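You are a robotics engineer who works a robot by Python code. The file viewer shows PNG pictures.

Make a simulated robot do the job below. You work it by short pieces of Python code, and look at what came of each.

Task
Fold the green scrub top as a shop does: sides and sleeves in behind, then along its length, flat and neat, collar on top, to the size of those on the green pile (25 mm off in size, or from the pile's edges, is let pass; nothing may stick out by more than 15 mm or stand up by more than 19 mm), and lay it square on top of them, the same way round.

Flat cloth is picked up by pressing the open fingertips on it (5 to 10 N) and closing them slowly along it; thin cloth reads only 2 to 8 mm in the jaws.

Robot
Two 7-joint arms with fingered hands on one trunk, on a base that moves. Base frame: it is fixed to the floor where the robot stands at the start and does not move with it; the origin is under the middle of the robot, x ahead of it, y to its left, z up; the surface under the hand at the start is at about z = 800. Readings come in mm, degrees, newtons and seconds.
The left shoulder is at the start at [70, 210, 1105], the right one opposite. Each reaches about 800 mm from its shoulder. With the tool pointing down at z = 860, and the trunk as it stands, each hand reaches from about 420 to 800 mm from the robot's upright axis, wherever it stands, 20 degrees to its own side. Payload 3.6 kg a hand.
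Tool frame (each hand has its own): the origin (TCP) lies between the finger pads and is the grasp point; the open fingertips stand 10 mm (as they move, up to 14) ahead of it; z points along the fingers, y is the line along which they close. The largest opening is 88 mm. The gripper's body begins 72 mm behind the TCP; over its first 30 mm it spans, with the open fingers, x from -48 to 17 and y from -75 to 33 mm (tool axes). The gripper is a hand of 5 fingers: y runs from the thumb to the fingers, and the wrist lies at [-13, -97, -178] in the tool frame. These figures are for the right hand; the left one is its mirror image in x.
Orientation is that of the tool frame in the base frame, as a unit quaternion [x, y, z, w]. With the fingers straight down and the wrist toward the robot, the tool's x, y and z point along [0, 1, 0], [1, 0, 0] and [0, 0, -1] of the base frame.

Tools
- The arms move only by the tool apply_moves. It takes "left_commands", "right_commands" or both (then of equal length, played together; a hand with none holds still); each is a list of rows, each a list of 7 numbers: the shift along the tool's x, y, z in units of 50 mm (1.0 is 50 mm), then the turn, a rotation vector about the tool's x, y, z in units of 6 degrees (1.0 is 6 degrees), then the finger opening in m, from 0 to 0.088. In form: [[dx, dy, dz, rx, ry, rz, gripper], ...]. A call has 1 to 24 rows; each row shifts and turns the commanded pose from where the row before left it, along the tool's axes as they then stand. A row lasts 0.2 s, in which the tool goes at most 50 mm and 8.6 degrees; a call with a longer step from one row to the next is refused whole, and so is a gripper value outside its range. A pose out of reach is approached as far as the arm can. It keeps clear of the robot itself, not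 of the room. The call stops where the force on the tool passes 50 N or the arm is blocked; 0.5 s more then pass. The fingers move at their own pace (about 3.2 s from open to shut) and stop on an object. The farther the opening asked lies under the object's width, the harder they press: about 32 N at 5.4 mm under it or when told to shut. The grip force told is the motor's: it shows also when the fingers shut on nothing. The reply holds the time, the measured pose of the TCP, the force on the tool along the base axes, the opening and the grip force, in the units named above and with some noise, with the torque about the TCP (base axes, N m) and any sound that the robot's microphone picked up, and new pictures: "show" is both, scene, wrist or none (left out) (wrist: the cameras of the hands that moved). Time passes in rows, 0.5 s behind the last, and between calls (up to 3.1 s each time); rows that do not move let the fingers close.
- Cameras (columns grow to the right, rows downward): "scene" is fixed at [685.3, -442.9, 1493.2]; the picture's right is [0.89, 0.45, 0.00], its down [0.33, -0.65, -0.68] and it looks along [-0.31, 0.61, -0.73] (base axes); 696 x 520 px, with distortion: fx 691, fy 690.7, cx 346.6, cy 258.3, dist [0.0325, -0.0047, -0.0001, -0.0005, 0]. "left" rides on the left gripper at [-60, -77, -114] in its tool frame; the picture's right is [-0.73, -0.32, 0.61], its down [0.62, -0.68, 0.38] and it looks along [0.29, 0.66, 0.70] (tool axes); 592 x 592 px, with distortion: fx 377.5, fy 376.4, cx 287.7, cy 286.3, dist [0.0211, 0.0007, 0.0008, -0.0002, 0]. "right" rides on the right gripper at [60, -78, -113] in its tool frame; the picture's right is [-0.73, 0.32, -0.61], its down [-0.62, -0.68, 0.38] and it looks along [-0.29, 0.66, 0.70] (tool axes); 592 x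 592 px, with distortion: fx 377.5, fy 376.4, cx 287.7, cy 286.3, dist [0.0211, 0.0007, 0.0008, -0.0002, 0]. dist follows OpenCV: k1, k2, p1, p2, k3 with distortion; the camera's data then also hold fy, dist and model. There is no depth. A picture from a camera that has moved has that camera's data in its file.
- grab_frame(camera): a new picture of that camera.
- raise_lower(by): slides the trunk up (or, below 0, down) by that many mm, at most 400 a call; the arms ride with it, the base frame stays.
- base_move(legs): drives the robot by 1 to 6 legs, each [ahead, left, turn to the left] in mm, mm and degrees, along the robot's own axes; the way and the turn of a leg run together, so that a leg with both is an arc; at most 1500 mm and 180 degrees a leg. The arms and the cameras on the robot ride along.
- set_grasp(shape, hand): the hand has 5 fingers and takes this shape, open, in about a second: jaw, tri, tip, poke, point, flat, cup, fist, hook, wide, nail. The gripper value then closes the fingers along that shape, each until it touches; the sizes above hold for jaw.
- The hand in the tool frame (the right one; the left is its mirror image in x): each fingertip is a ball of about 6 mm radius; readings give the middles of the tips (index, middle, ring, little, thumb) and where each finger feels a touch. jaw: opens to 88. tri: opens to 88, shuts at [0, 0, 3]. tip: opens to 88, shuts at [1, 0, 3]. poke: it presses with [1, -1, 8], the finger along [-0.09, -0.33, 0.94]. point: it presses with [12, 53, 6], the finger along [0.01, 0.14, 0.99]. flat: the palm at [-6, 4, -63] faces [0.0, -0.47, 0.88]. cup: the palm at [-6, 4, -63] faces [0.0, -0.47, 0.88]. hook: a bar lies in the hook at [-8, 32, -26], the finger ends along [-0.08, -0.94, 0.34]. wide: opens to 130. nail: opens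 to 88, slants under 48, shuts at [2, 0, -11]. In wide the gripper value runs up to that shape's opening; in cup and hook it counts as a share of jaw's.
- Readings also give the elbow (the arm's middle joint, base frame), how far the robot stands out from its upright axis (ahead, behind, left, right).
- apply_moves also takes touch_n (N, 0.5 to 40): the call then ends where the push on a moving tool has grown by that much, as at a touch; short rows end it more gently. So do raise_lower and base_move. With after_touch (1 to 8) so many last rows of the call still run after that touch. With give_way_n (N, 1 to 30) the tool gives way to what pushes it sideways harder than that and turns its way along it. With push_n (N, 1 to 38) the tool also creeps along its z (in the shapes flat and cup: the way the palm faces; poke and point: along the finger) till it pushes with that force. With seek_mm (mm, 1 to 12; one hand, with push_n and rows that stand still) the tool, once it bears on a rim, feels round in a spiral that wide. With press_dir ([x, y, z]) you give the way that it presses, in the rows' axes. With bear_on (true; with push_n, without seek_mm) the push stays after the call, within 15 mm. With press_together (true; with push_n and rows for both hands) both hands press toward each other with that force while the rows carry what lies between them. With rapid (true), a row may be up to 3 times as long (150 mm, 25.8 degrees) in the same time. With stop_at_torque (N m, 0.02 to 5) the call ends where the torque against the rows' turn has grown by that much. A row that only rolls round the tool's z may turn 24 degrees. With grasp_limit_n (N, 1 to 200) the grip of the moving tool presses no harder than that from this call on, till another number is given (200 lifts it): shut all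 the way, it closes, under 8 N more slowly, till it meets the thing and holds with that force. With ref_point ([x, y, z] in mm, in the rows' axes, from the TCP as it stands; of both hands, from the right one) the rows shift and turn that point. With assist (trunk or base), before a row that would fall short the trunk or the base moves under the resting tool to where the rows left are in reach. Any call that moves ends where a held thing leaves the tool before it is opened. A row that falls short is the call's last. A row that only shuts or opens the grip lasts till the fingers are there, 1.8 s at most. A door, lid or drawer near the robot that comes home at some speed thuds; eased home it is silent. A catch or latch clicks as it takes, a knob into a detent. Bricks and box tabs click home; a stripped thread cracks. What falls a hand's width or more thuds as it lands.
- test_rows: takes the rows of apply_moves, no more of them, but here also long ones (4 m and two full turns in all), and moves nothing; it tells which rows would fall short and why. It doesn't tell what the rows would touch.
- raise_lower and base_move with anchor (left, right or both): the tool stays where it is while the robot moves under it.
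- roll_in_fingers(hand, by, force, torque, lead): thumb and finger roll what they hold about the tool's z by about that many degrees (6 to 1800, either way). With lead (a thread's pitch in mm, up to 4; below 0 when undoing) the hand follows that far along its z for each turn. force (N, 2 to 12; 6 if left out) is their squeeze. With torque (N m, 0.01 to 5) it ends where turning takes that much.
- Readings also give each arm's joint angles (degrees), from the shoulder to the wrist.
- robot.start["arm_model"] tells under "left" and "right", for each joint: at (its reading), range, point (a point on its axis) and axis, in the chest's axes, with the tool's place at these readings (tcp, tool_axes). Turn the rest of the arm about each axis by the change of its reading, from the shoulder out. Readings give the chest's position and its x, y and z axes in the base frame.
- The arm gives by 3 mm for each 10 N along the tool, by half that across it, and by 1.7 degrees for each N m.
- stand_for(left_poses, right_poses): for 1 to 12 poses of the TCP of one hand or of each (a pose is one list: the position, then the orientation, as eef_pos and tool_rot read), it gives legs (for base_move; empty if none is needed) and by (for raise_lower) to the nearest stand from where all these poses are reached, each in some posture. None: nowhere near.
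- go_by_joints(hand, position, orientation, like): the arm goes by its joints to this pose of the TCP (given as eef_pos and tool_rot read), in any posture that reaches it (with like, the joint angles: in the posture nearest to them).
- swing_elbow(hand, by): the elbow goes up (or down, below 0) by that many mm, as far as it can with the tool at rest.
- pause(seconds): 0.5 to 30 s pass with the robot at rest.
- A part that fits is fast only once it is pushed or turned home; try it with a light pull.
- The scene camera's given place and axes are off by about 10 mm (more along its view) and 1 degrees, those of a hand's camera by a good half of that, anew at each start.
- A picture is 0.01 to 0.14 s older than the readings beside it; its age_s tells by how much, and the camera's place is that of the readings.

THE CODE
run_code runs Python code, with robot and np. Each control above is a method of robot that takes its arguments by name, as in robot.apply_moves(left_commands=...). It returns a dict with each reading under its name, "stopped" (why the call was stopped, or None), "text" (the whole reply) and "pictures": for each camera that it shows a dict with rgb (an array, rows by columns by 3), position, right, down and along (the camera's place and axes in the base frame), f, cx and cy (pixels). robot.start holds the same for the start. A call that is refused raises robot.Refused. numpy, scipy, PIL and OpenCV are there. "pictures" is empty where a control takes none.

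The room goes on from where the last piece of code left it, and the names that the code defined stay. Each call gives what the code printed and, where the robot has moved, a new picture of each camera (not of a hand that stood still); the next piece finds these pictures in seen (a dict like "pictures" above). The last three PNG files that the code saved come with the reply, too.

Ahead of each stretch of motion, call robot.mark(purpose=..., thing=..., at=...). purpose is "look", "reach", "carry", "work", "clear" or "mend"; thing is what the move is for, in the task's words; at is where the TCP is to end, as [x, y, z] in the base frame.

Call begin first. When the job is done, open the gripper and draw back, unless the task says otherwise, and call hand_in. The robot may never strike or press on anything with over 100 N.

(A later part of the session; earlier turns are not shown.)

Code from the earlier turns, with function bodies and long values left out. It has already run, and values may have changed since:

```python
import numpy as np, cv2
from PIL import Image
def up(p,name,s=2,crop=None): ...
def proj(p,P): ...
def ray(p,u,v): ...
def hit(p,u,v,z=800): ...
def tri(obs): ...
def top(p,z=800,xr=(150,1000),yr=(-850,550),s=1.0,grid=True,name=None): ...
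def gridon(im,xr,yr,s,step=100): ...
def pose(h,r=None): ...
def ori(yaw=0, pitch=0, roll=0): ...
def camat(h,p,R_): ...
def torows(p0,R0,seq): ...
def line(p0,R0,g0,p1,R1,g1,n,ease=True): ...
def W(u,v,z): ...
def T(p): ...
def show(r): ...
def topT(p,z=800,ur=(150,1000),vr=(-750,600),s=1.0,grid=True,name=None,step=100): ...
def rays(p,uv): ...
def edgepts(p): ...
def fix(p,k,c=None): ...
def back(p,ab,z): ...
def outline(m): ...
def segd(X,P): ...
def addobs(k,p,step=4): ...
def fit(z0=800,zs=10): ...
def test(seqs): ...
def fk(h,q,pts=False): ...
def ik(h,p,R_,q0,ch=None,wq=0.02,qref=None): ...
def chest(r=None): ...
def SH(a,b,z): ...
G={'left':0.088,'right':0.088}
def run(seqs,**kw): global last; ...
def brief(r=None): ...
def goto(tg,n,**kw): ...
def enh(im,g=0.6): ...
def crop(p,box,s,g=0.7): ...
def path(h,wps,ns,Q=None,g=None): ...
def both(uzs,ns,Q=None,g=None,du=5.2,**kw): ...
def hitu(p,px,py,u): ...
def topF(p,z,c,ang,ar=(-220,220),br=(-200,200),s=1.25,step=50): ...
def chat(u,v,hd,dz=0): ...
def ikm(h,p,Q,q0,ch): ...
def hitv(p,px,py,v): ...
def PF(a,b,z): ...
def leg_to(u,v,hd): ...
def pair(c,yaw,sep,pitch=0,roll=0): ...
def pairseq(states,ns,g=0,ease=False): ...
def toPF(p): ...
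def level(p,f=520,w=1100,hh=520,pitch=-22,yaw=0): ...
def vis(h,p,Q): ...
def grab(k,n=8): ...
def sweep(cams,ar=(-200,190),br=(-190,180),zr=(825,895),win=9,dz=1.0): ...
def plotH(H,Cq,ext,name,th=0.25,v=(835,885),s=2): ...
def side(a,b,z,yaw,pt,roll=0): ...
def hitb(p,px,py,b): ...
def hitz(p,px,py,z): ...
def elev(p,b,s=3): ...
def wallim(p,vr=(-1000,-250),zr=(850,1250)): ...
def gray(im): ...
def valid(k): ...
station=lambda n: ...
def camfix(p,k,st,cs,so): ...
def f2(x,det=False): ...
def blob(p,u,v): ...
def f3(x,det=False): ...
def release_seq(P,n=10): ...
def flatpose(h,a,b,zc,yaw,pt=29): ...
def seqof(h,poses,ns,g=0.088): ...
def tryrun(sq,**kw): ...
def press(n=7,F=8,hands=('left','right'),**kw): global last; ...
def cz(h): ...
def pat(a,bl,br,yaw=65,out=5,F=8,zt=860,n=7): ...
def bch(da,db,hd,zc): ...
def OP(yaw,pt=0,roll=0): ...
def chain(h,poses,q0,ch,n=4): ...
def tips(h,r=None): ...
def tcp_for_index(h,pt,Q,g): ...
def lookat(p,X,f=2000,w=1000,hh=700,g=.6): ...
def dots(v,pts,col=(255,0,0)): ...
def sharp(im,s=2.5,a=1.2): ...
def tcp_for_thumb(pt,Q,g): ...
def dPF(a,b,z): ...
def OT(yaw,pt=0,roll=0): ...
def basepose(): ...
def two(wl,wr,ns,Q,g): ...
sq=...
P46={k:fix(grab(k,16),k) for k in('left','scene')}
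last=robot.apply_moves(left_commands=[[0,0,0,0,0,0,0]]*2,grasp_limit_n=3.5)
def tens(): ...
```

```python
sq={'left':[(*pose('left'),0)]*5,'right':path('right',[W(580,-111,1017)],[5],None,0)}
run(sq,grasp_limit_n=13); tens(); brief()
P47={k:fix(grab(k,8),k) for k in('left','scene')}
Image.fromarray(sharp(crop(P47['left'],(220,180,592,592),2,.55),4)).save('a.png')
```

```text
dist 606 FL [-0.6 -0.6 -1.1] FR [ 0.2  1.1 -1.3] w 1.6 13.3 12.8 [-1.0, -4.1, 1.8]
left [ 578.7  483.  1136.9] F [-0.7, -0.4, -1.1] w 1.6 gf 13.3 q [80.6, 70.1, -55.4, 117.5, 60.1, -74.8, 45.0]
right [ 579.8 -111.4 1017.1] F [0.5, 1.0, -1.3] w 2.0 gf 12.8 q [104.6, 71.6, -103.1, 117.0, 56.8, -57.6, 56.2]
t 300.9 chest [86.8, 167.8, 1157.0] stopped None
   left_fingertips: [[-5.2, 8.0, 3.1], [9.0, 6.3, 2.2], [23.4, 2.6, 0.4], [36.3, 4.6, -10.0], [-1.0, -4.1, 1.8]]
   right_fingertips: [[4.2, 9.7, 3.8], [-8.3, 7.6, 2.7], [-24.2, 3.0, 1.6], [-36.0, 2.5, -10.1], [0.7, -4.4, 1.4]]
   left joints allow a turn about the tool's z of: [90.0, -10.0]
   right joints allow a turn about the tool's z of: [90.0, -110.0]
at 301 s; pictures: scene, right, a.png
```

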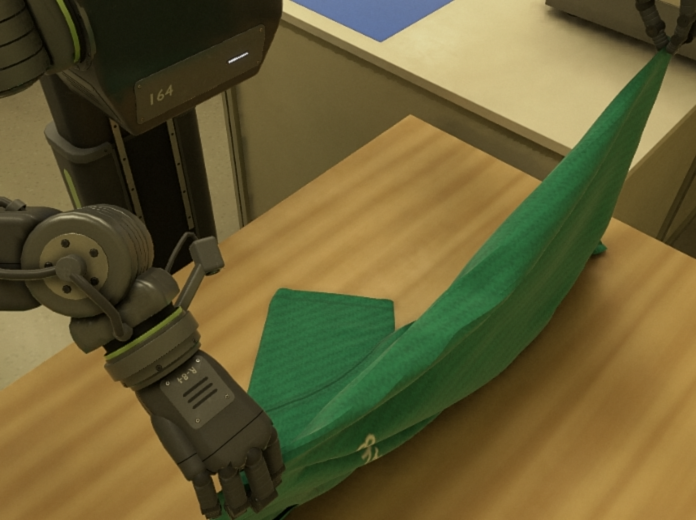

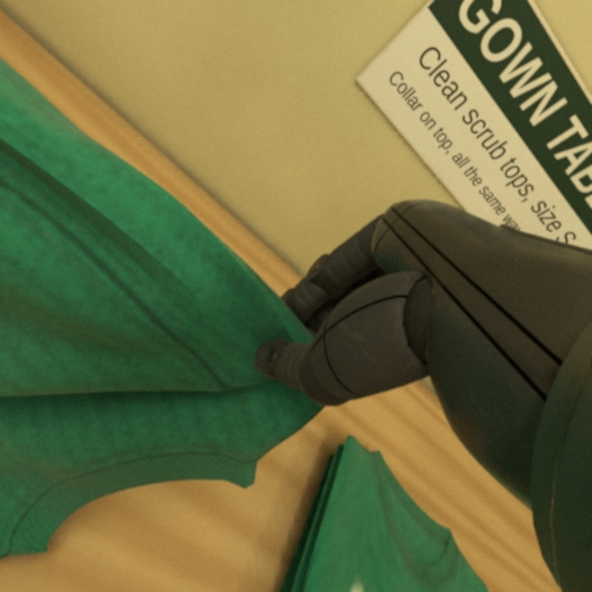

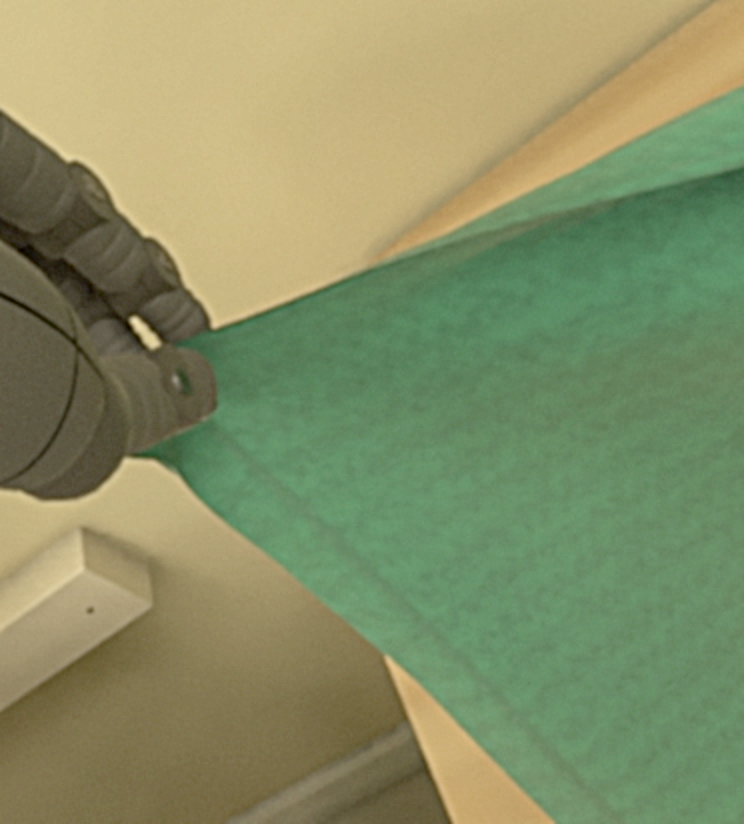

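```python
robot.mark(purpose='mend',thing='green scrub top, spread face down',at=W(715,-108,822).tolist())
last=robot.raise_lower(by=float(last['trunk travel left (down, up)'][1]-4)); tens()
last=robot.base_move(legs=[[-470,0,0]]); tens(); print(basepose())
P48={k:fix(grab(k,4),k) for k in('scene',)}
```

```text
dist 606 FL [-0.5 -0.6 -1.6] FR [ 0.3  0.8 -0.9] w 1.6 12.5 13.1 [-1.0, -4.1, 1.8]
dist 606 FL [-1.4 -0.2 -1.1] FR [-1.   0.4 -0.5] w 1.6 13.3 12.4 [-1.0, -4.1, 1.8]
[-439.2  188.8   -0.9]
at 311 s; pictures: scene, right, left
```

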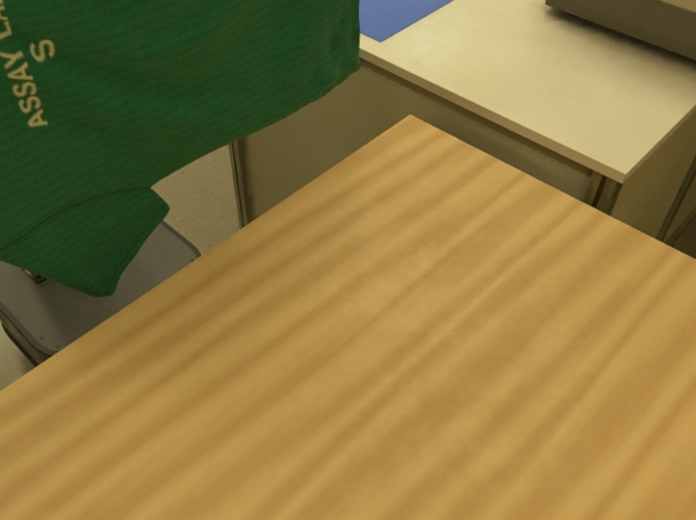

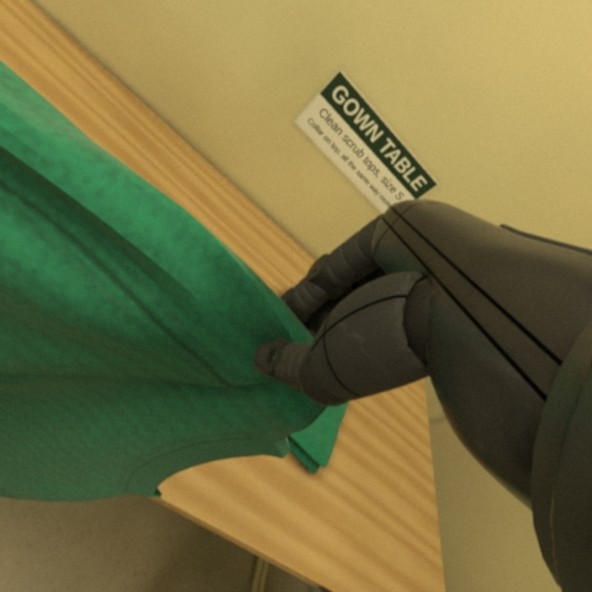

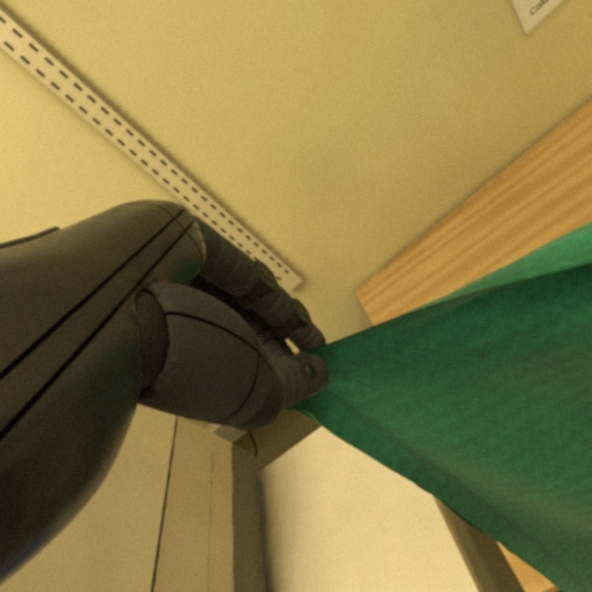

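```python
print(T(pose('left')[0]),T(pose('right')[0]))
for nm,px in[('hem corner',(359,68)),('mid',(250,134)),('armpit',(151,186)),('cuff low',(169,208)),('tip',(105,296))]:
    print(nm,[np.round(hitu(P48['scene'],*px,u)) for u in(90,110,130)])
```

```text
[ 110.7  481.4 1378.8] [ 106.  -112.7 1259.2]
hem corner [array([ 90., 545., 875.]), array([110., 522., 893.]), array([130., 500., 911.])]
mid [array([ 90., 298., 867.]), array([110., 282., 885.]), array([130., 267., 903.])]
armpit [array([ 90., 116., 873.]), array([110., 106., 891.]), array([130.,  96., 909.])]
cuff low [array([ 90., 135., 819.]), array([110., 125., 839.]), array([130., 114., 859.])]
tip [array([ 90.,   3., 733.]), array([110.,  -4., 755.]), array([130., -11., 777.])]
at 311 s; pictures: none, as the robot has not moved
```

```python
last=robot.raise_lower(by=-243); tens()
last=robot.base_move(legs=[[486,0,0.7]]); tens(); print(basepose(),T(pose('left')[0]),T(pose('right')[0]))
P49={k:fix(grab(k,8),k) for k in('scene',)}
Image.fromarray(topT(P49['scene'],801,(150,800),(-250,600),1.2,step=50)).save('a.png')
```

```text
dist 606 FL [-0.8 -0.5 -1. ] FR [0.  0.6 0.1] w 1.6 13.0 13.0 [-1.0, -4.1, 1.8]
dist 606 FL [-0.7 -0.5 -1.5] FR [-0.   0.4 -0.4] w 1.6 12.9 13.0 [-1.2, -4.1, 1.1]
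[ 39.4 187.4   0.4] [ 586.8  488.2 1136.8] [ 591.4 -106.1 1016.9]
at 320 s; pictures: scene, right, left, a.png
```

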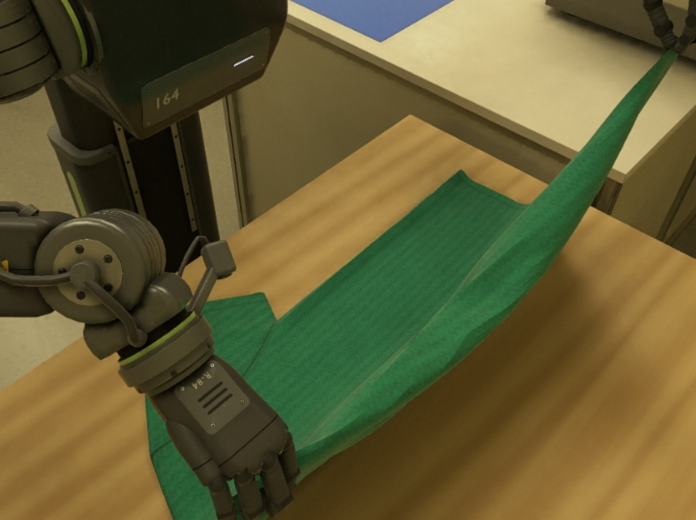

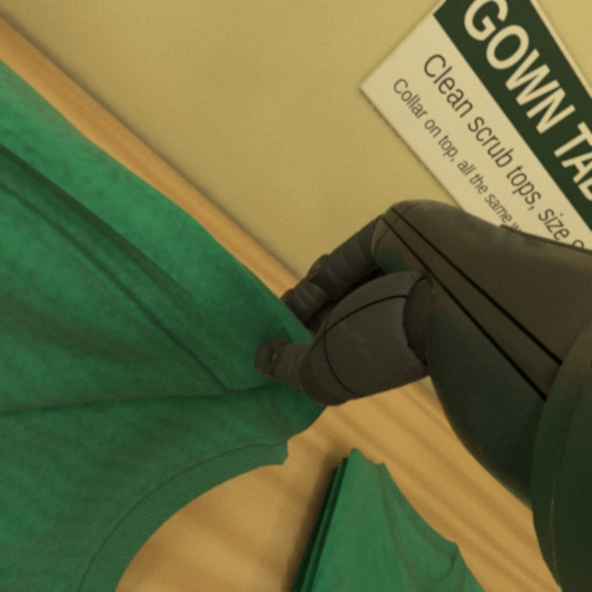

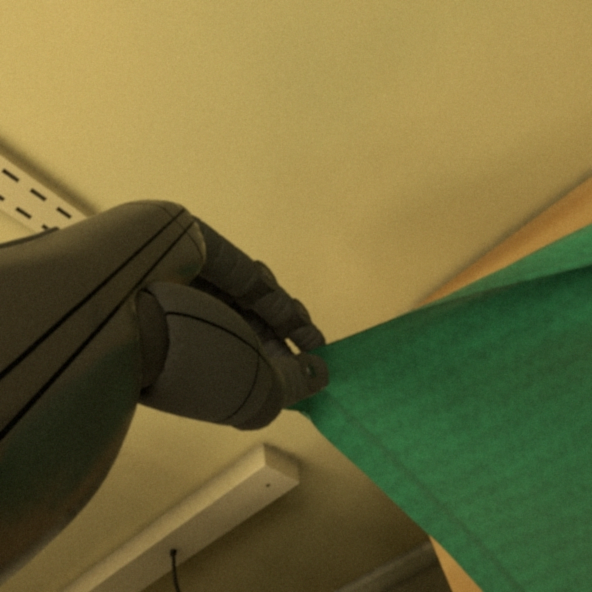

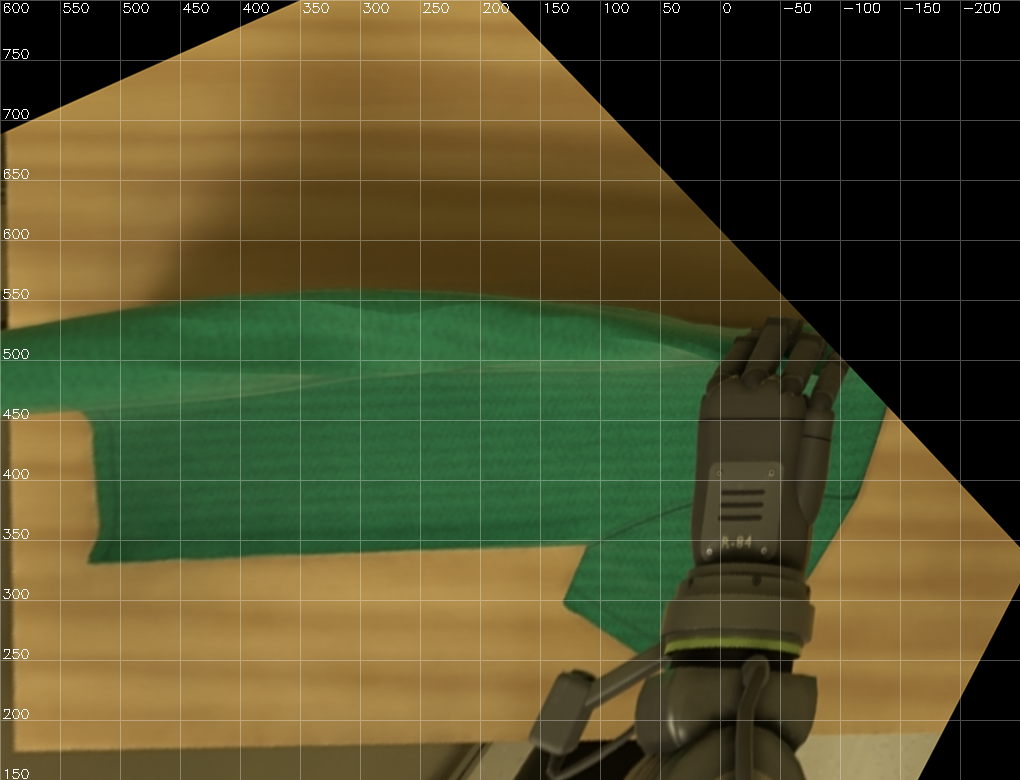

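```python
Qa=OT(2,10)
sl=path('left',[W(645,488,1045),W(700,488,955),W(726,488,908),W(690,488,886),W(652,488,852),W(629,488,823),W(629,488,823),W(615,488,822)],[3,3,2,2,2,3,1,3],
        [OT(2,14),OT(2,8),OT(2,5),OT(2,12),OT(2,20),OT(2,25),OT(2,25),OT(2,25)],[0]*7+[.032])
sr=path('right',[W(642,-107,935),W(690,-107,862),W(706,-107,835),W(711,-107,826),W(713,-107,822),W(713,-107,820),W(713,-107,820),W(728,-107,820)],[3,3,2,2,2,3,1,3],
        [OT(2,6),OT(2,0),OT(2,-4),OT(2,-6),OT(2,-6),OT(2,-6),OT(2,-6),OT(2,-6)],[0]*7+[.034])
test({'left':sl,'right':sr})
```

```text
every row is in reach
left fingertips at the last pose, as now bent (base frame): [[733.0, 290.0, 822.0], [734.0, 304.0, 823.0], [734.0, 318.0, 824.0], [734.0, 332.0, 833.0], [722.0, 297.0, 820.0]]
right fingertips at the last pose, as now bent (base frame): [[678.0, -305.0, 815.0], [673.0, -318.0, 817.0], [665.0, -331.0, 819.0], [663.0, -343.0, 830.0], [665.0, -305.0, 820.0]]
at 320 s; pictures: scene
```

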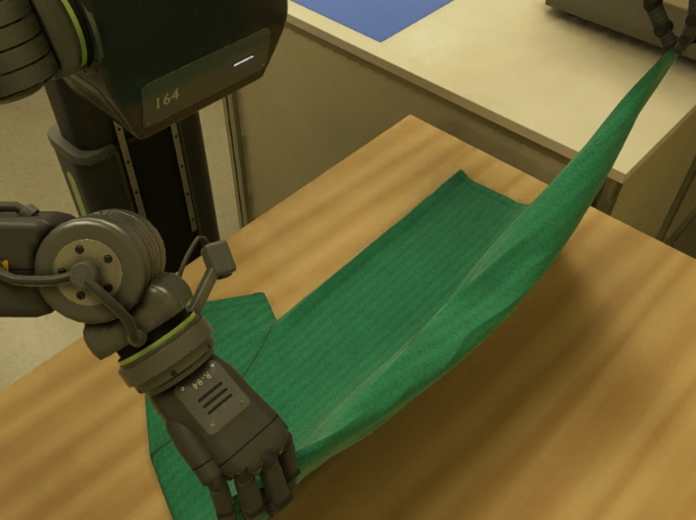

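```python
robot.mark(purpose='work',thing='far side and sleeve of the green scrub top',at=W(713,-107,820).tolist())
run({'left':sl[:15],'right':sr[:15]}); brief()
P50={k:fix(grab(k,8),k) for k in('left','right','scene')}
Image.fromarray(topT(P50['scene'],806,(150,800),(-250,600),1.2,step=50)).save('a.png')
```

```text
left [627.1 488.5 823.7] F [-0.8, 0.2, -0.5] w 1.6 gf 13.0 q [37.2, 60.2, -61.4, 102.5, 0.0, -41.0, 77.1]
right [ 712.  -107.2  820.8] F [0.0, -0.3, 0.0] w 1.6 gf 12.9 q [83.4, 38.4, -108.5, 59.3, 82.3, -38.9, 27.6]
t 323.6 chest [95.1, 167.1, 1154.0] stopped None
   left_fingertips: [[-5.2, 8.0, 3.1], [9.0, 6.3, 2.2], [23.4, 2.6, 0.4], [36.3, 4.6, -10.0], [-1.0, -3.1, 0.6]]
   right_fingertips: [[4.2, 9.7, 3.8], [-9.0, 6.4, 2.9], [-24.2, 3.0, 1.6], [-36.0, 2.5, -10.1], [1.3, -4.7, 2.3]]
   left joints allow a turn about the tool's z of: [40.0, -50.0]
   right joints allow a turn about the tool's z of: [70.0, -40.0]
at 324 s; pictures: scene, right, left, a.png
```

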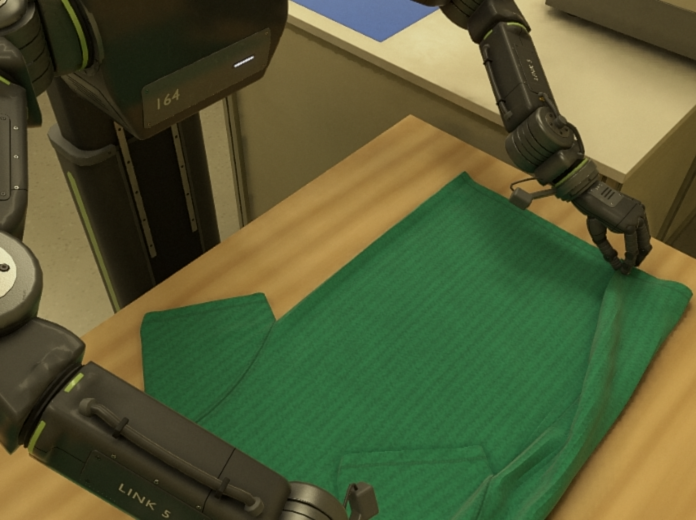

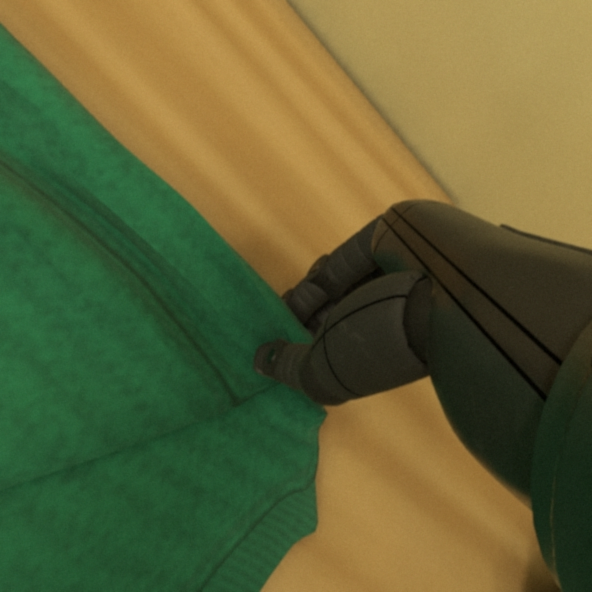

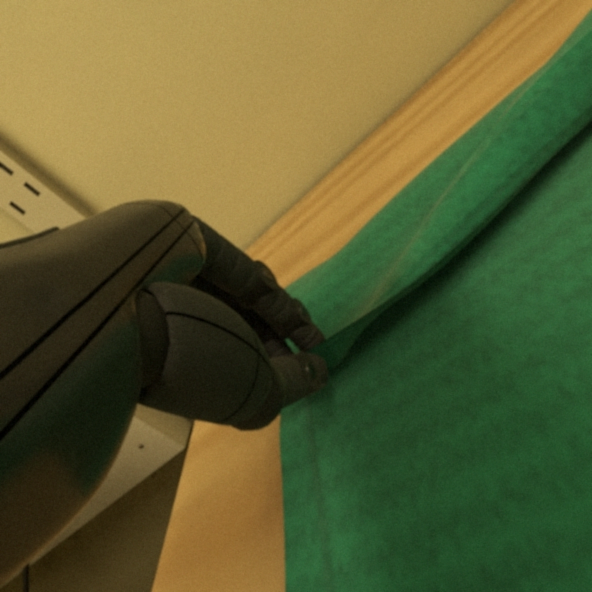

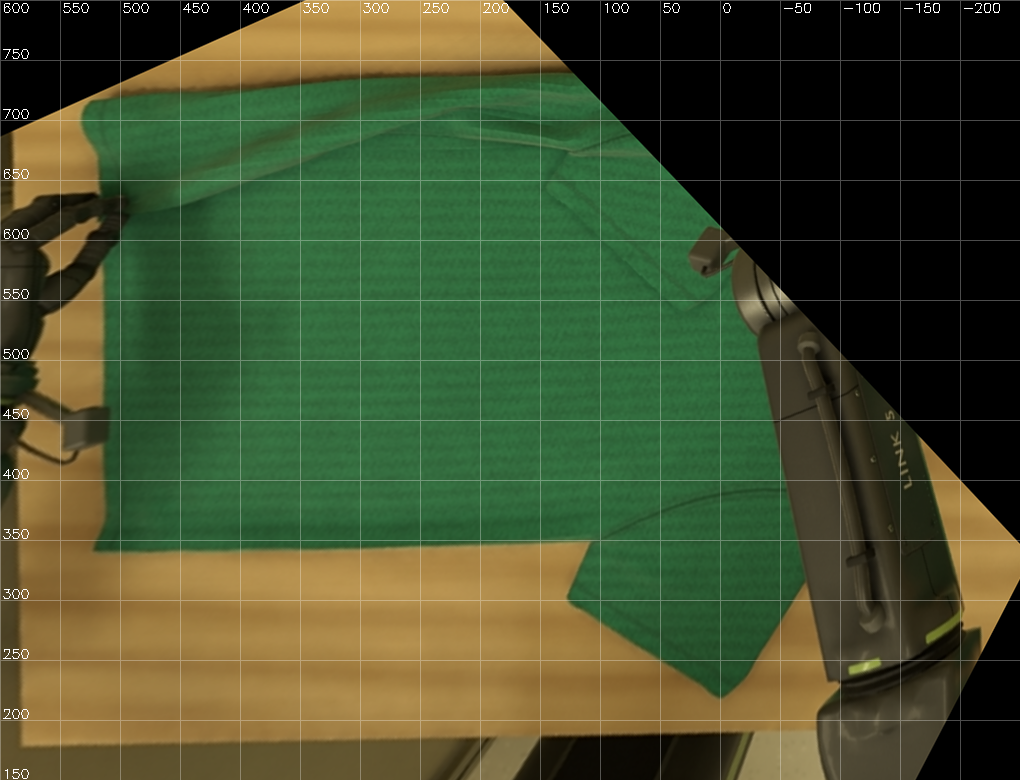

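```python
robot.mark(purpose='reach',thing='far sleeve of the green scrub top',at=W(570,28,815).tolist())
sr2=path('right',[W(728,-107,820),W(722,-104,862),W(650,-40,905),W(572,20,895)],[3,2,4,5],[OT(2,-6),OT(2,-4),OT(35,0),OT(70,0)],[.034,.04,.04,.036])
tryrun({'right':sr2}); brief()
P51={k:fix(grab(k,12),k) for k in('left','right','scene')}
Image.fromarray(np.hstack([topT(P51[k],808,(450,800),(-200,300),1.6,step=50) for k in('right','scene')])).save('a.png')
```

```text
left [627.2 488.5 823.6] F [-1.0, 0.1, -0.3] w 1.6 gf 12.3 q [37.3, 60.1, -61.5, 102.3, 0.1, -40.9, 77.0]
right [571.7  20.3 894.7] F [0.4, -0.4, 0.1] w 36.4 gf 0.1 q [84.9, 52.9, -97.6, 95.2, 107.9, -46.8, -37.3]
t 327.6 chest [95.0, 167.0, 1154.8] stopped None
   left_fingertips: [[-5.2, 8.0, 3.1], [9.0, 6.3, 2.2], [23.4, 2.6, 0.4], [36.3, 4.6, -10.0], [-1.0, -3.1, 0.6]]
   right_fingertips: [[5.4, 23.0, 2.1], [-9.2, 24.1, 3.1], [-23.8, 24.5, 0.9], [-35.9, 26.6, -10.2], [0.2, -23.5, 2.3]]
   right joints allow a turn about the tool's z of: [170.0, -60.0]
at 328 s; pictures: scene, right, a.png
```

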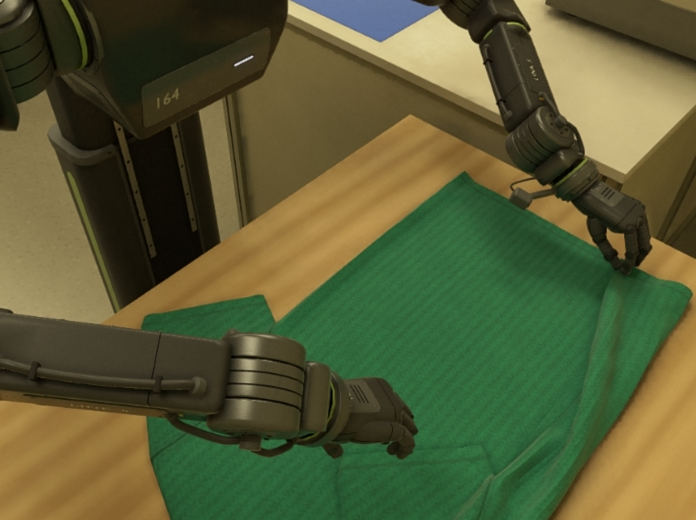

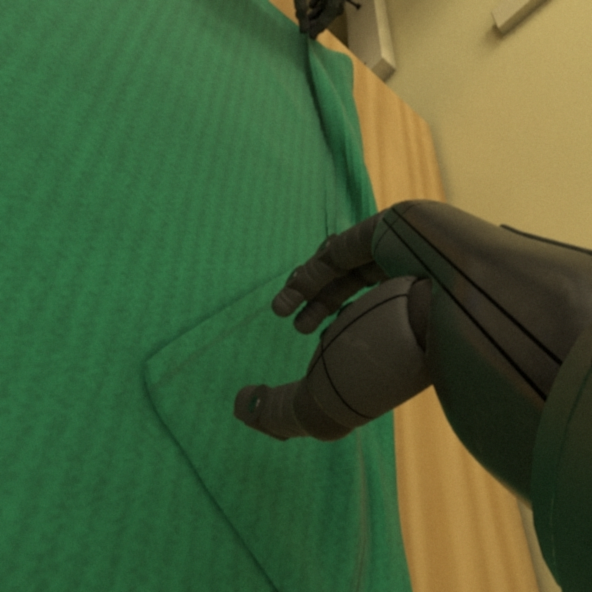

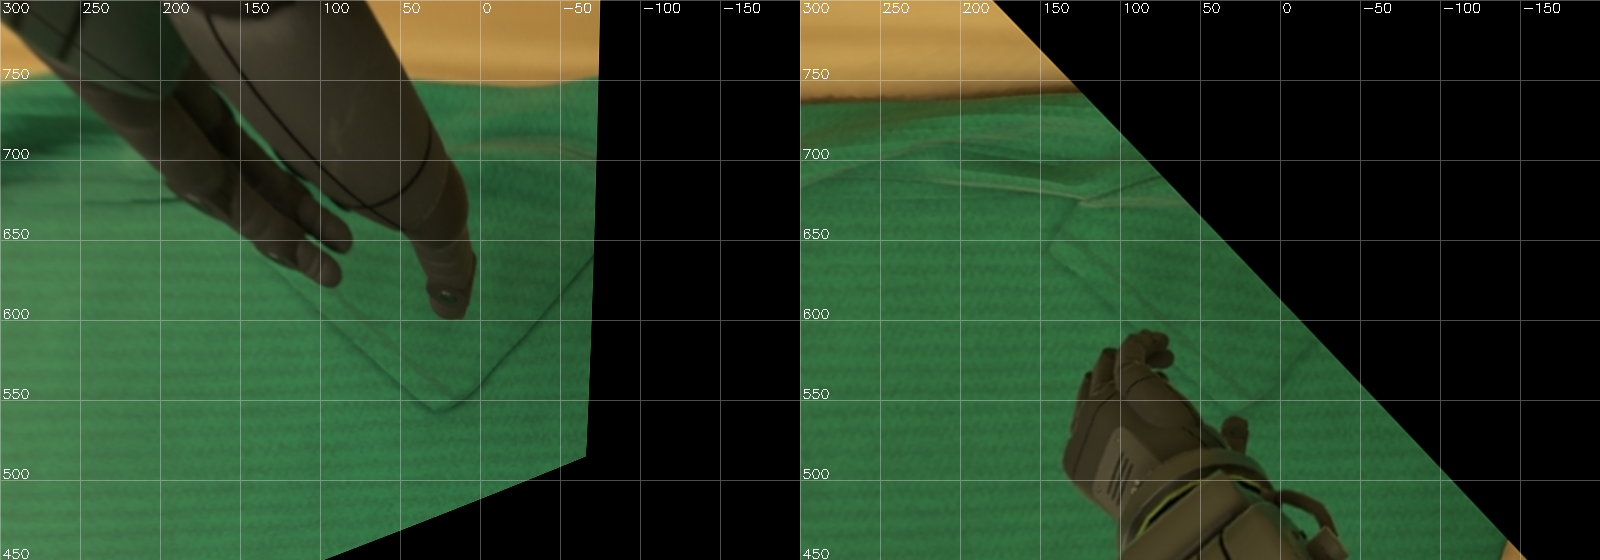

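```python
Q=OT(72,0); g0=.038
if tryrun({'right':line(*pose('right'),.036,W(580,26,822),Q,g0,5)}):
    rows=[[0,0,0,0,0,0,g0]]*8+[[0,0,0,0,0,0,float(g)] for g in np.linspace(g0,0,10)[1:]]+[[0,0,0,0,0,0,0]]*2
    last=robot.apply_moves(right_commands=rows,push_n=3,grasp_limit_n=10); G['right']=0
brief()
P52={k:fix(grab(k,8),k) for k in('right','scene')}
Image.fromarray(sharp(crop(P52['right'],(100,200,450,550),3,.6),4)).save('a.png')
```

```text
left [627.1 488.8 823.7] F [-0.9, -0.2, -0.3] w 1.6 gf 12.9 q [37.3, 60.1, -61.5, 102.4, 0.1, -40.9, 77.0]
right [581.   25.8 813.4] F [-0.9, 1.3, 2.9] w 12.0 gf 9.9 q [75.6, 47.0, -98.2, 85.4, 109.2, -41.2, -47.7]
t 335.3 chest [94.7, 167.4, 1154.4] stopped None
   left_mean force: [-0.7, 0.0, -0.27]
   left_fingertips: [[-5.2, 8.0, 3.1], [9.0, 6.3, 2.2], [23.4, 2.6, 0.4], [36.3, 4.6, -10.0], [-1.0, -3.1, 0.6]]
   right_mean force: [0.06, 0.43, 2.0]
   right_fingertips: [[5.6, 11.2, 3.1], [-9.2, 11.5, 2.2], [-24.7, 8.4, 1.8], [-35.6, 10.0, -10.4], [0.9, -3.0, -0.1]]
   right joints allow a turn about the tool's z of: [10.0, -60.0]
at 335 s; pictures: scene, right, a.png
```

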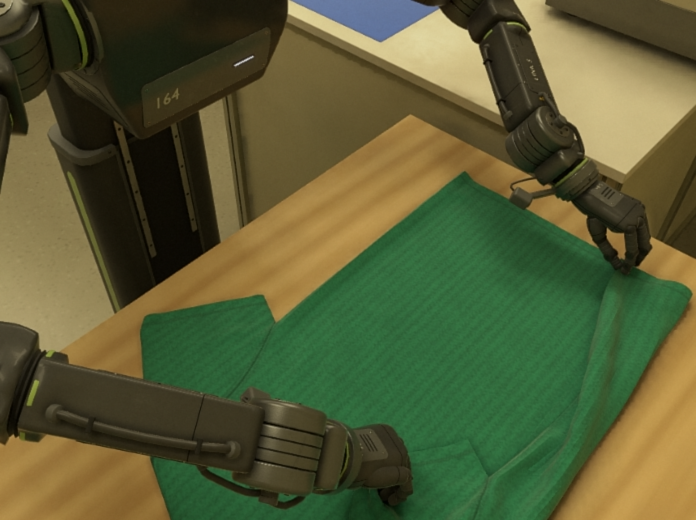

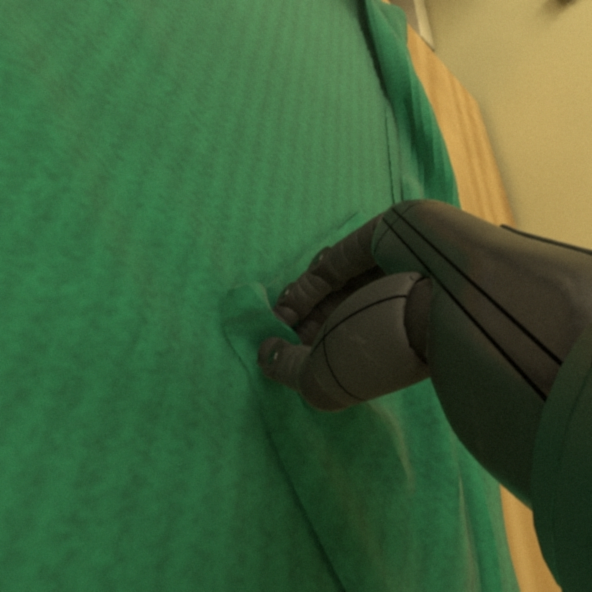

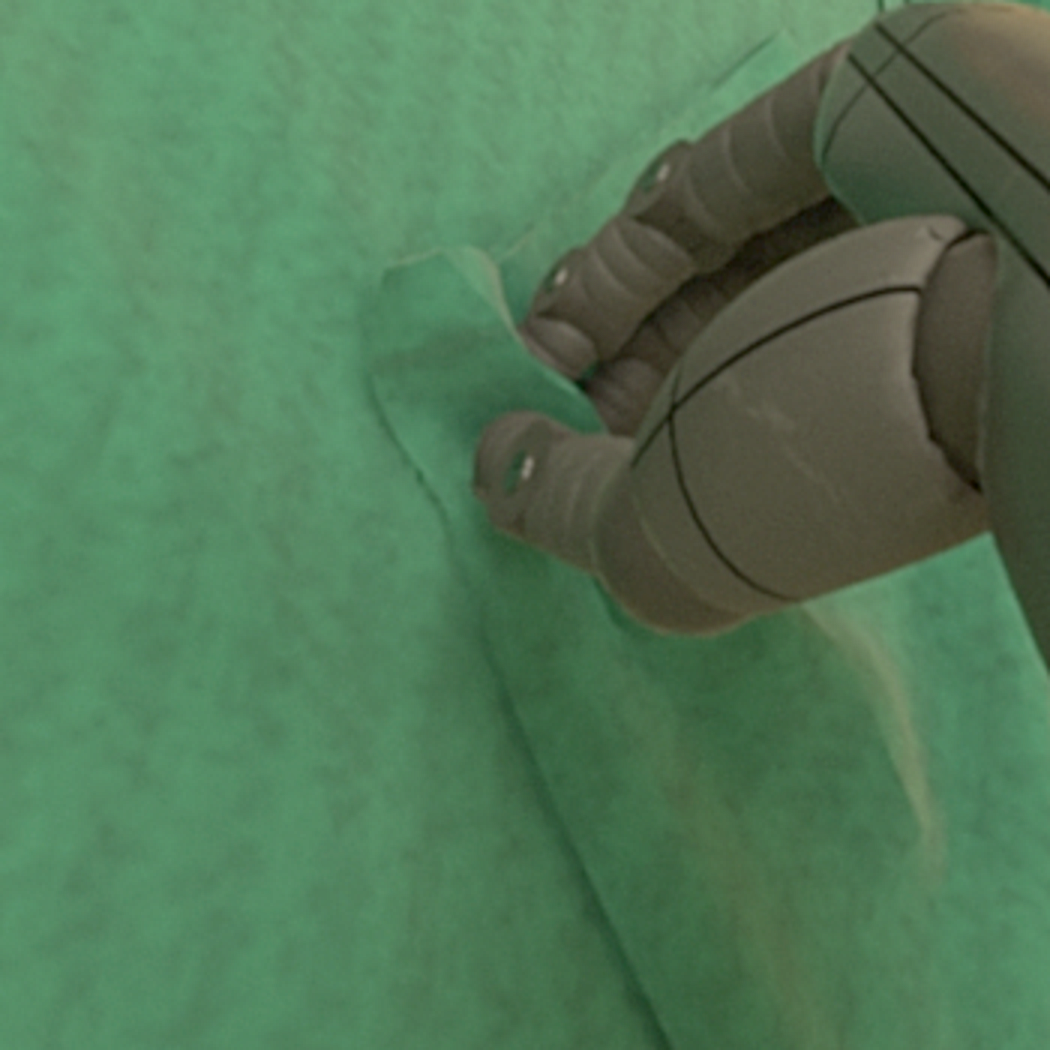

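```python
robot.mark(purpose='work',thing='far sleeve of the green scrub top',at=W(534,3,824).tolist())
sq={'right':path('right',[W(578,24,840),W(562,12,880),W(546,4,872),W(535,2,828)],[2,3,3,4],[OT(72,0),OT(68,0),OT(63,0),OT(62,0)],0),
    'left':path('left',[W(629,488,835),W(632,490,856),W(630,492,850),W(629,492,824)],[2,3,3,4],None,0)}
tryrun(sq); brief()
P53={k:fix(grab(k,8),k) for k in('left','right','scene')}
Image.fromarray(np.hstack([topT(P53[k],810,(450,800),(-100,560),1.2,step=50) for k in('right','scene')])).save('a.png')
```

```text
left [628.9 491.7 824.2] F [-0.8, 0.1, -0.1] w 2.0 gf 13.3 q [37.0, 60.0, -60.9, 101.7, 0.4, -40.3, 76.5]
right [534.8   2.4 826.9] F [-0.1, 0.3, -0.3] w 12.0 gf 10.5 q [79.7, 58.2, -104.2, 102.7, 95.0, -33.8, -25.2]
t 338.3 chest [94.8, 167.0, 1155.3] stopped None
   left_fingertips: [[-5.2, 8.0, 3.1], [9.0, 6.3, 2.2], [23.4, 2.6, 0.4], [36.3, 4.6, -10.0], [-1.0, -3.1, 0.6]]
   right_fingertips: [[5.6, 11.2, 3.1], [-8.9, 11.6, 2.0], [-24.7, 8.4, 1.8], [-36.6, 8.6, -10.0], [0.9, -3.0, -0.1]]
   left joints allow a turn about the tool's z of: [40.0, -50.0]
   right joints allow a turn about the tool's z of: [0.0, -100.0]
at 338 s; pictures: scene, right, a.png
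```

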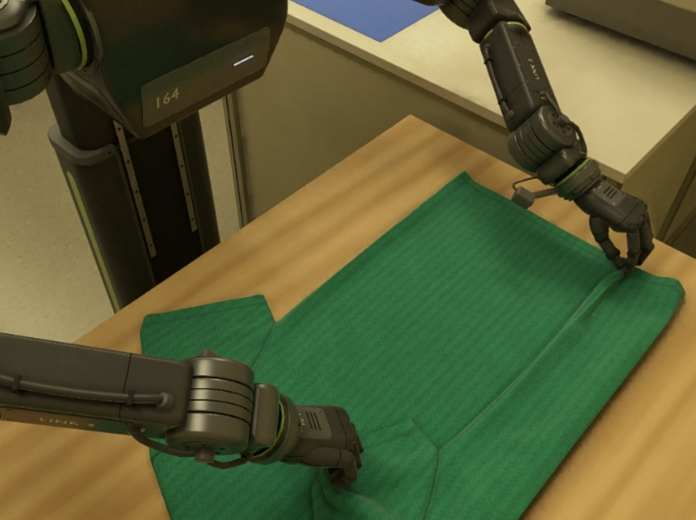

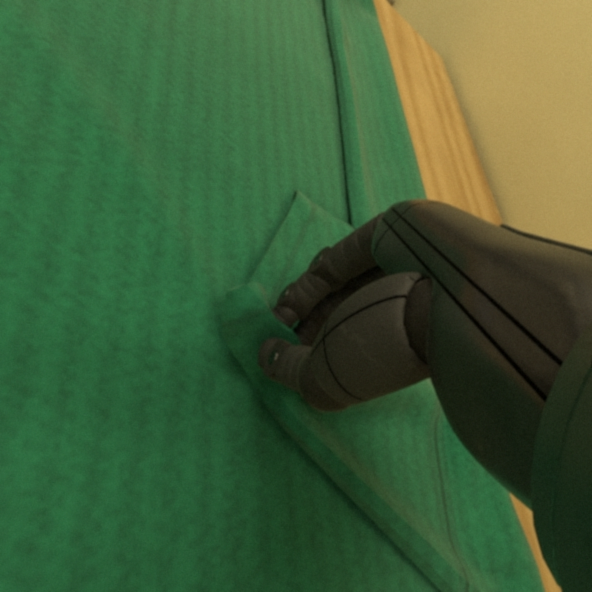

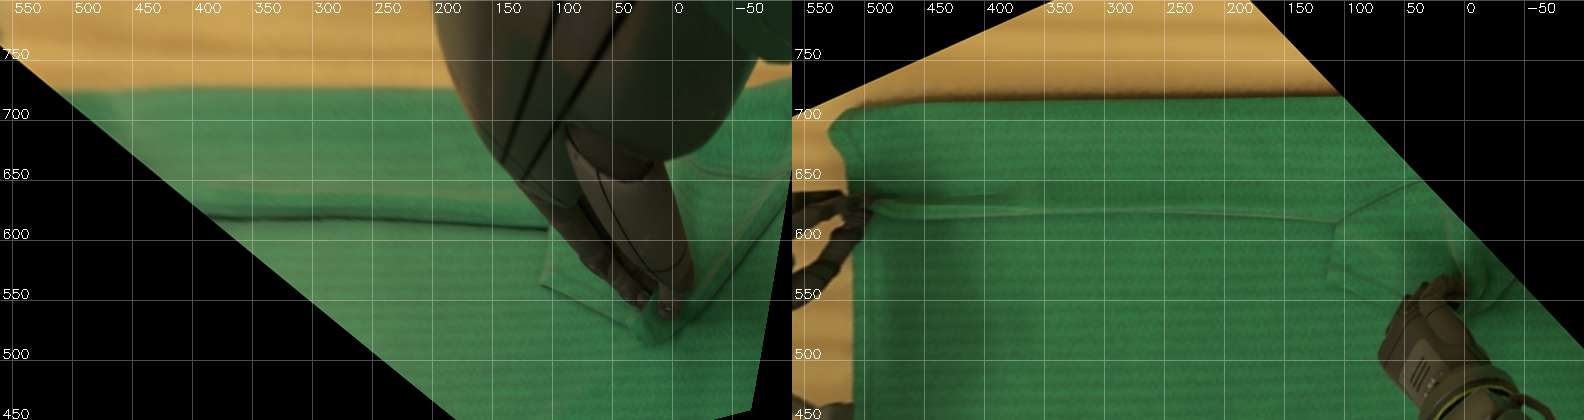

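```python
qL=last['left_joint angles']; qR=last['right_joint angles']; print(qL,qR)
for ub,vb,hd,dz in[(-30,300,0,50),(-60,260,0,50),(-30,300,-10,50),(-60,260,-10,50),(-60,260,-10,0),(-30,330,-15,50)]:
    ch=chat(ub,vb,hd,dz); print(ub,vb,hd,dz)
    for r in chain('right',[(W(400,-20,950),OT(15,0)),(W(243,3,812),OT(5,-5)),(W(455,3,1000),OT(0,10)),(W(668,3,825),OT(0,10))],qR,ch): print('  R',r)
    for r in chain('left',[(W(362,487,812),OT(0,0)),(W(445,487,880),OT(0,0)),(W(520,487,822),OT(0,0))],qL,ch): print('  L',r)
```

```text
[37.0, 60.0, -60.9, 101.7, 0.4, -40.3, 76.5] [79.7, 58.2, -104.2, 102.7, 95.0, -33.8, -25.2]
-30 300 0 50
  R ([91, 90, -97, 129, 68, -52, 31], np.float64(0.0), 15, 1152)
  R ([77, 99, -125, 143, 17, -43, 69], np.float64(11.9), 1, 1144)
  R ([112, 80, -114, 130, 52, -58, 61], np.float64(11.0), 1, 1174)
  R ([84, 38, -117, 62, 56, -23, 58], np.float64(0.0), 27, 1118)
  L ([71, 61, -109, 135, 18, -71, 93], np.float64(0.0), 9, 1090)
  L ([101, 53, -124, 126, 40, -60, 91], np.float64(0.0), 10, 1179)
  L ([92, 44, -122, 104, 40, -49, 87], np.float64(0.0), 23, 1148)
-60 260 0 50
  R ([91, 80, -96, 126, 64, -55, 40], np.float64(0.0), 18, 1153)
  R ([79, 85, -124, 143, 17, -54, 79], np.float64(9.7), 1, 1129)
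  R ([118, 68, -122, 125, 51, -57, 72], np.float64(4.4), 1, 1207)
  R ([84, 28, -120, 51, 66, -22, 54], np.float64(0.0), 25, 1113)
  L ([55, 68, -87, 130, 23, -64, 79], np.float64(0.0), 14, 1073)
  L ([95, 59, -115, 119, 43, -57, 78], np.float64(0.0), 16, 1159)
  L ([88, 47, -116, 96, 45, -45, 75], np.float64(0.0), 27, 1133)
-30 300 -10 50
  R ([92, 73, -98, 122, 69, -52, 32], np.float64(0.0), 22, 1155)
  R ([70, 83, -112, 143, 21, -52, 69], np.float64(0.0), 1, 1123)
  R ([101, 64, -103, 122, 53, -57, 62], np.float64(0.0), 3, 1181)
  R ([77, 21, -102, 44, 68, -26, 32], np.float64(0.0), 31, 1082)
  L ([45, 76, -86, 141, 13, -72, 92], np.float64(0.0), 3, 1083)
  L ([100, 71, -124, 133, 36, -65, 89], np.float64(0.0), 4, 1161)
  L ([91, 60, -122, 112, 35, -52, 89], np.float64(0.0), 16, 1144)
-60 260 -10 50
  R ([91, 63, -97, 119, 66, -54, 39], np.float64(0.0), 25, 1156)
  R ([75, 71, -115, 141, 22, -59, 77], np.float64(0.0), 3, 1110)
  R ([108, 52, -112, 117, 52, -55, 71], np.float64(0.0), 6, 1211)
  R ([74, 5, -95, 20, 81, -26, 12], np.float64(0.1), 18, 1068)
  L ([34, 81, -71, 136, 18, -62, 85], np.float64(0.0), 8, 1100)
  L ([75, 78, -93, 126, 40, -62, 73], np.float64(0.0), 10, 1129)
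  L ([75, 66, -100, 104, 40, -50, 72], np.float64(0.0), 22, 1111)
-60 260 -10 0
  R ([102, 63, -100, 119, 74, -57, 37], np.float64(0.0), 24, 1135)
  R ([96, 71, -126, 143, 36, -58, 73], np.float64(10.9), 1, 1101)
  R ([119, 51, -116, 116, 62, -54, 67], np.float64(0.0), 2, 1198)
  R ([83, 12, -107, 36, 81, -29, 27], np.float64(0.0), 30, 1059)
  L ([43, 86, -71, 141, 28, -65, 81], np.float64(0.0), 3, 1075)
  L ([97, 79, -107, 129, 49, -65, 70], np.float64(0.0), 5, 1106)
  L ([99, 66, -120, 108, 47, -50, 73], np.float64(0.0), 20, 1113)
-30 330 -15 50
  R ([93, 67, -99, 115, 74, -49, 24], np.float64(0.0), 29, 1159)
  R ([72, 81, -110, 137, 29, -47, 60], np.float64(0.0), 7, 1122)
  R ([94, 60, -94, 116, 56, -55, 53], np.float64(0.0), 9, 1165)
  R ([72, 7, -82, 21, 80, -28, -2], np.float64(0.1), 19, 1063)
  L ([44, 75, -88, 143, 11, -78, 97], np.float64(1.1), 1, 1080)
  L ([100, 73, -124, 136, 35, -69, 94], np.float64(0.0), 1, 1159)
  L ([91, 64, -122, 116, 33, -56, 93], np.float64(0.0), 13, 1142)
at 338 s; pictures: none, as the robot has not moved
```

```python
robot.mark(purpose='clear',thing='far side of the green scrub top',at=W(460,-70,950).tolist())
Qr=OT(62,0); Ql=OT(2,25)
sr=path('right',[W(541,4,816),W(541,4,815.5),W(538,2,850),W(462,-70,950)],[3,6,2,8],[Qr,Qr,Qr,OT(5,0)],[0,.036,.04,.04])
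sl=path('left',[W(630,491,822),W(615,491,821),W(611,490,858),W(541,414,950)],[3,6,2,8],[Ql,Ql,OT(2,20),OT(0,0)],[0,.032,.036,.04])
tryrun({'left':sl,'right':sr}); brief()
P54={k:fix(grab(k,10),k) for k in('left','right','scene')}
Image.fromarray(np.hstack([topT(P54['left'],808,(400,800),(150,580),1.5,step=50),topT(P54['right'],808,(400,800),(-220,220),1.5,step=50)])).save('a.png')
Image.fromarray(topT(P54['scene'],804,(170,800),(-200,580),1.4,step=50)).save('b.png')
```

```text
left [540.7 413.9 949. ] F [-0.4, 0.6, 0.0] w 39.2 gf 0.0 q [64.6, 62.4, -65.8, 123.9, 49.4, -77.8, 59.3]
right [461.5 -70.1 949.7] F [-0.1, -0.1, -0.8] w 38.8 gf 0.1 q [89.0, 81.7, -95.2, 139.7, 52.7, -65.8, 61.9]
t 342.8 chest [94.2, 166.8, 1154.0] stopped None
   left_fingertips: [[-4.7, 26.0, 3.0], [8.9, 25.5, 3.3], [22.9, 25.3, -0.1], [36.6, 28.1, -10.3], [1.5, -25.5, 2.2]]
   right_fingertips: [[4.9, 25.2, 3.3], [-9.0, 26.1, 2.3], [-24.4, 25.6, 0.7], [-36.3, 28.3, -9.5], [-0.4, -26.8, 2.7]]
   left joints allow a turn about the tool's z of: [130.0, -90.0]
   right joints allow a turn about the tool's z of: [20.0, -140.0]
at 343 s; pictures: scene, right, left, a.png, b.png
```

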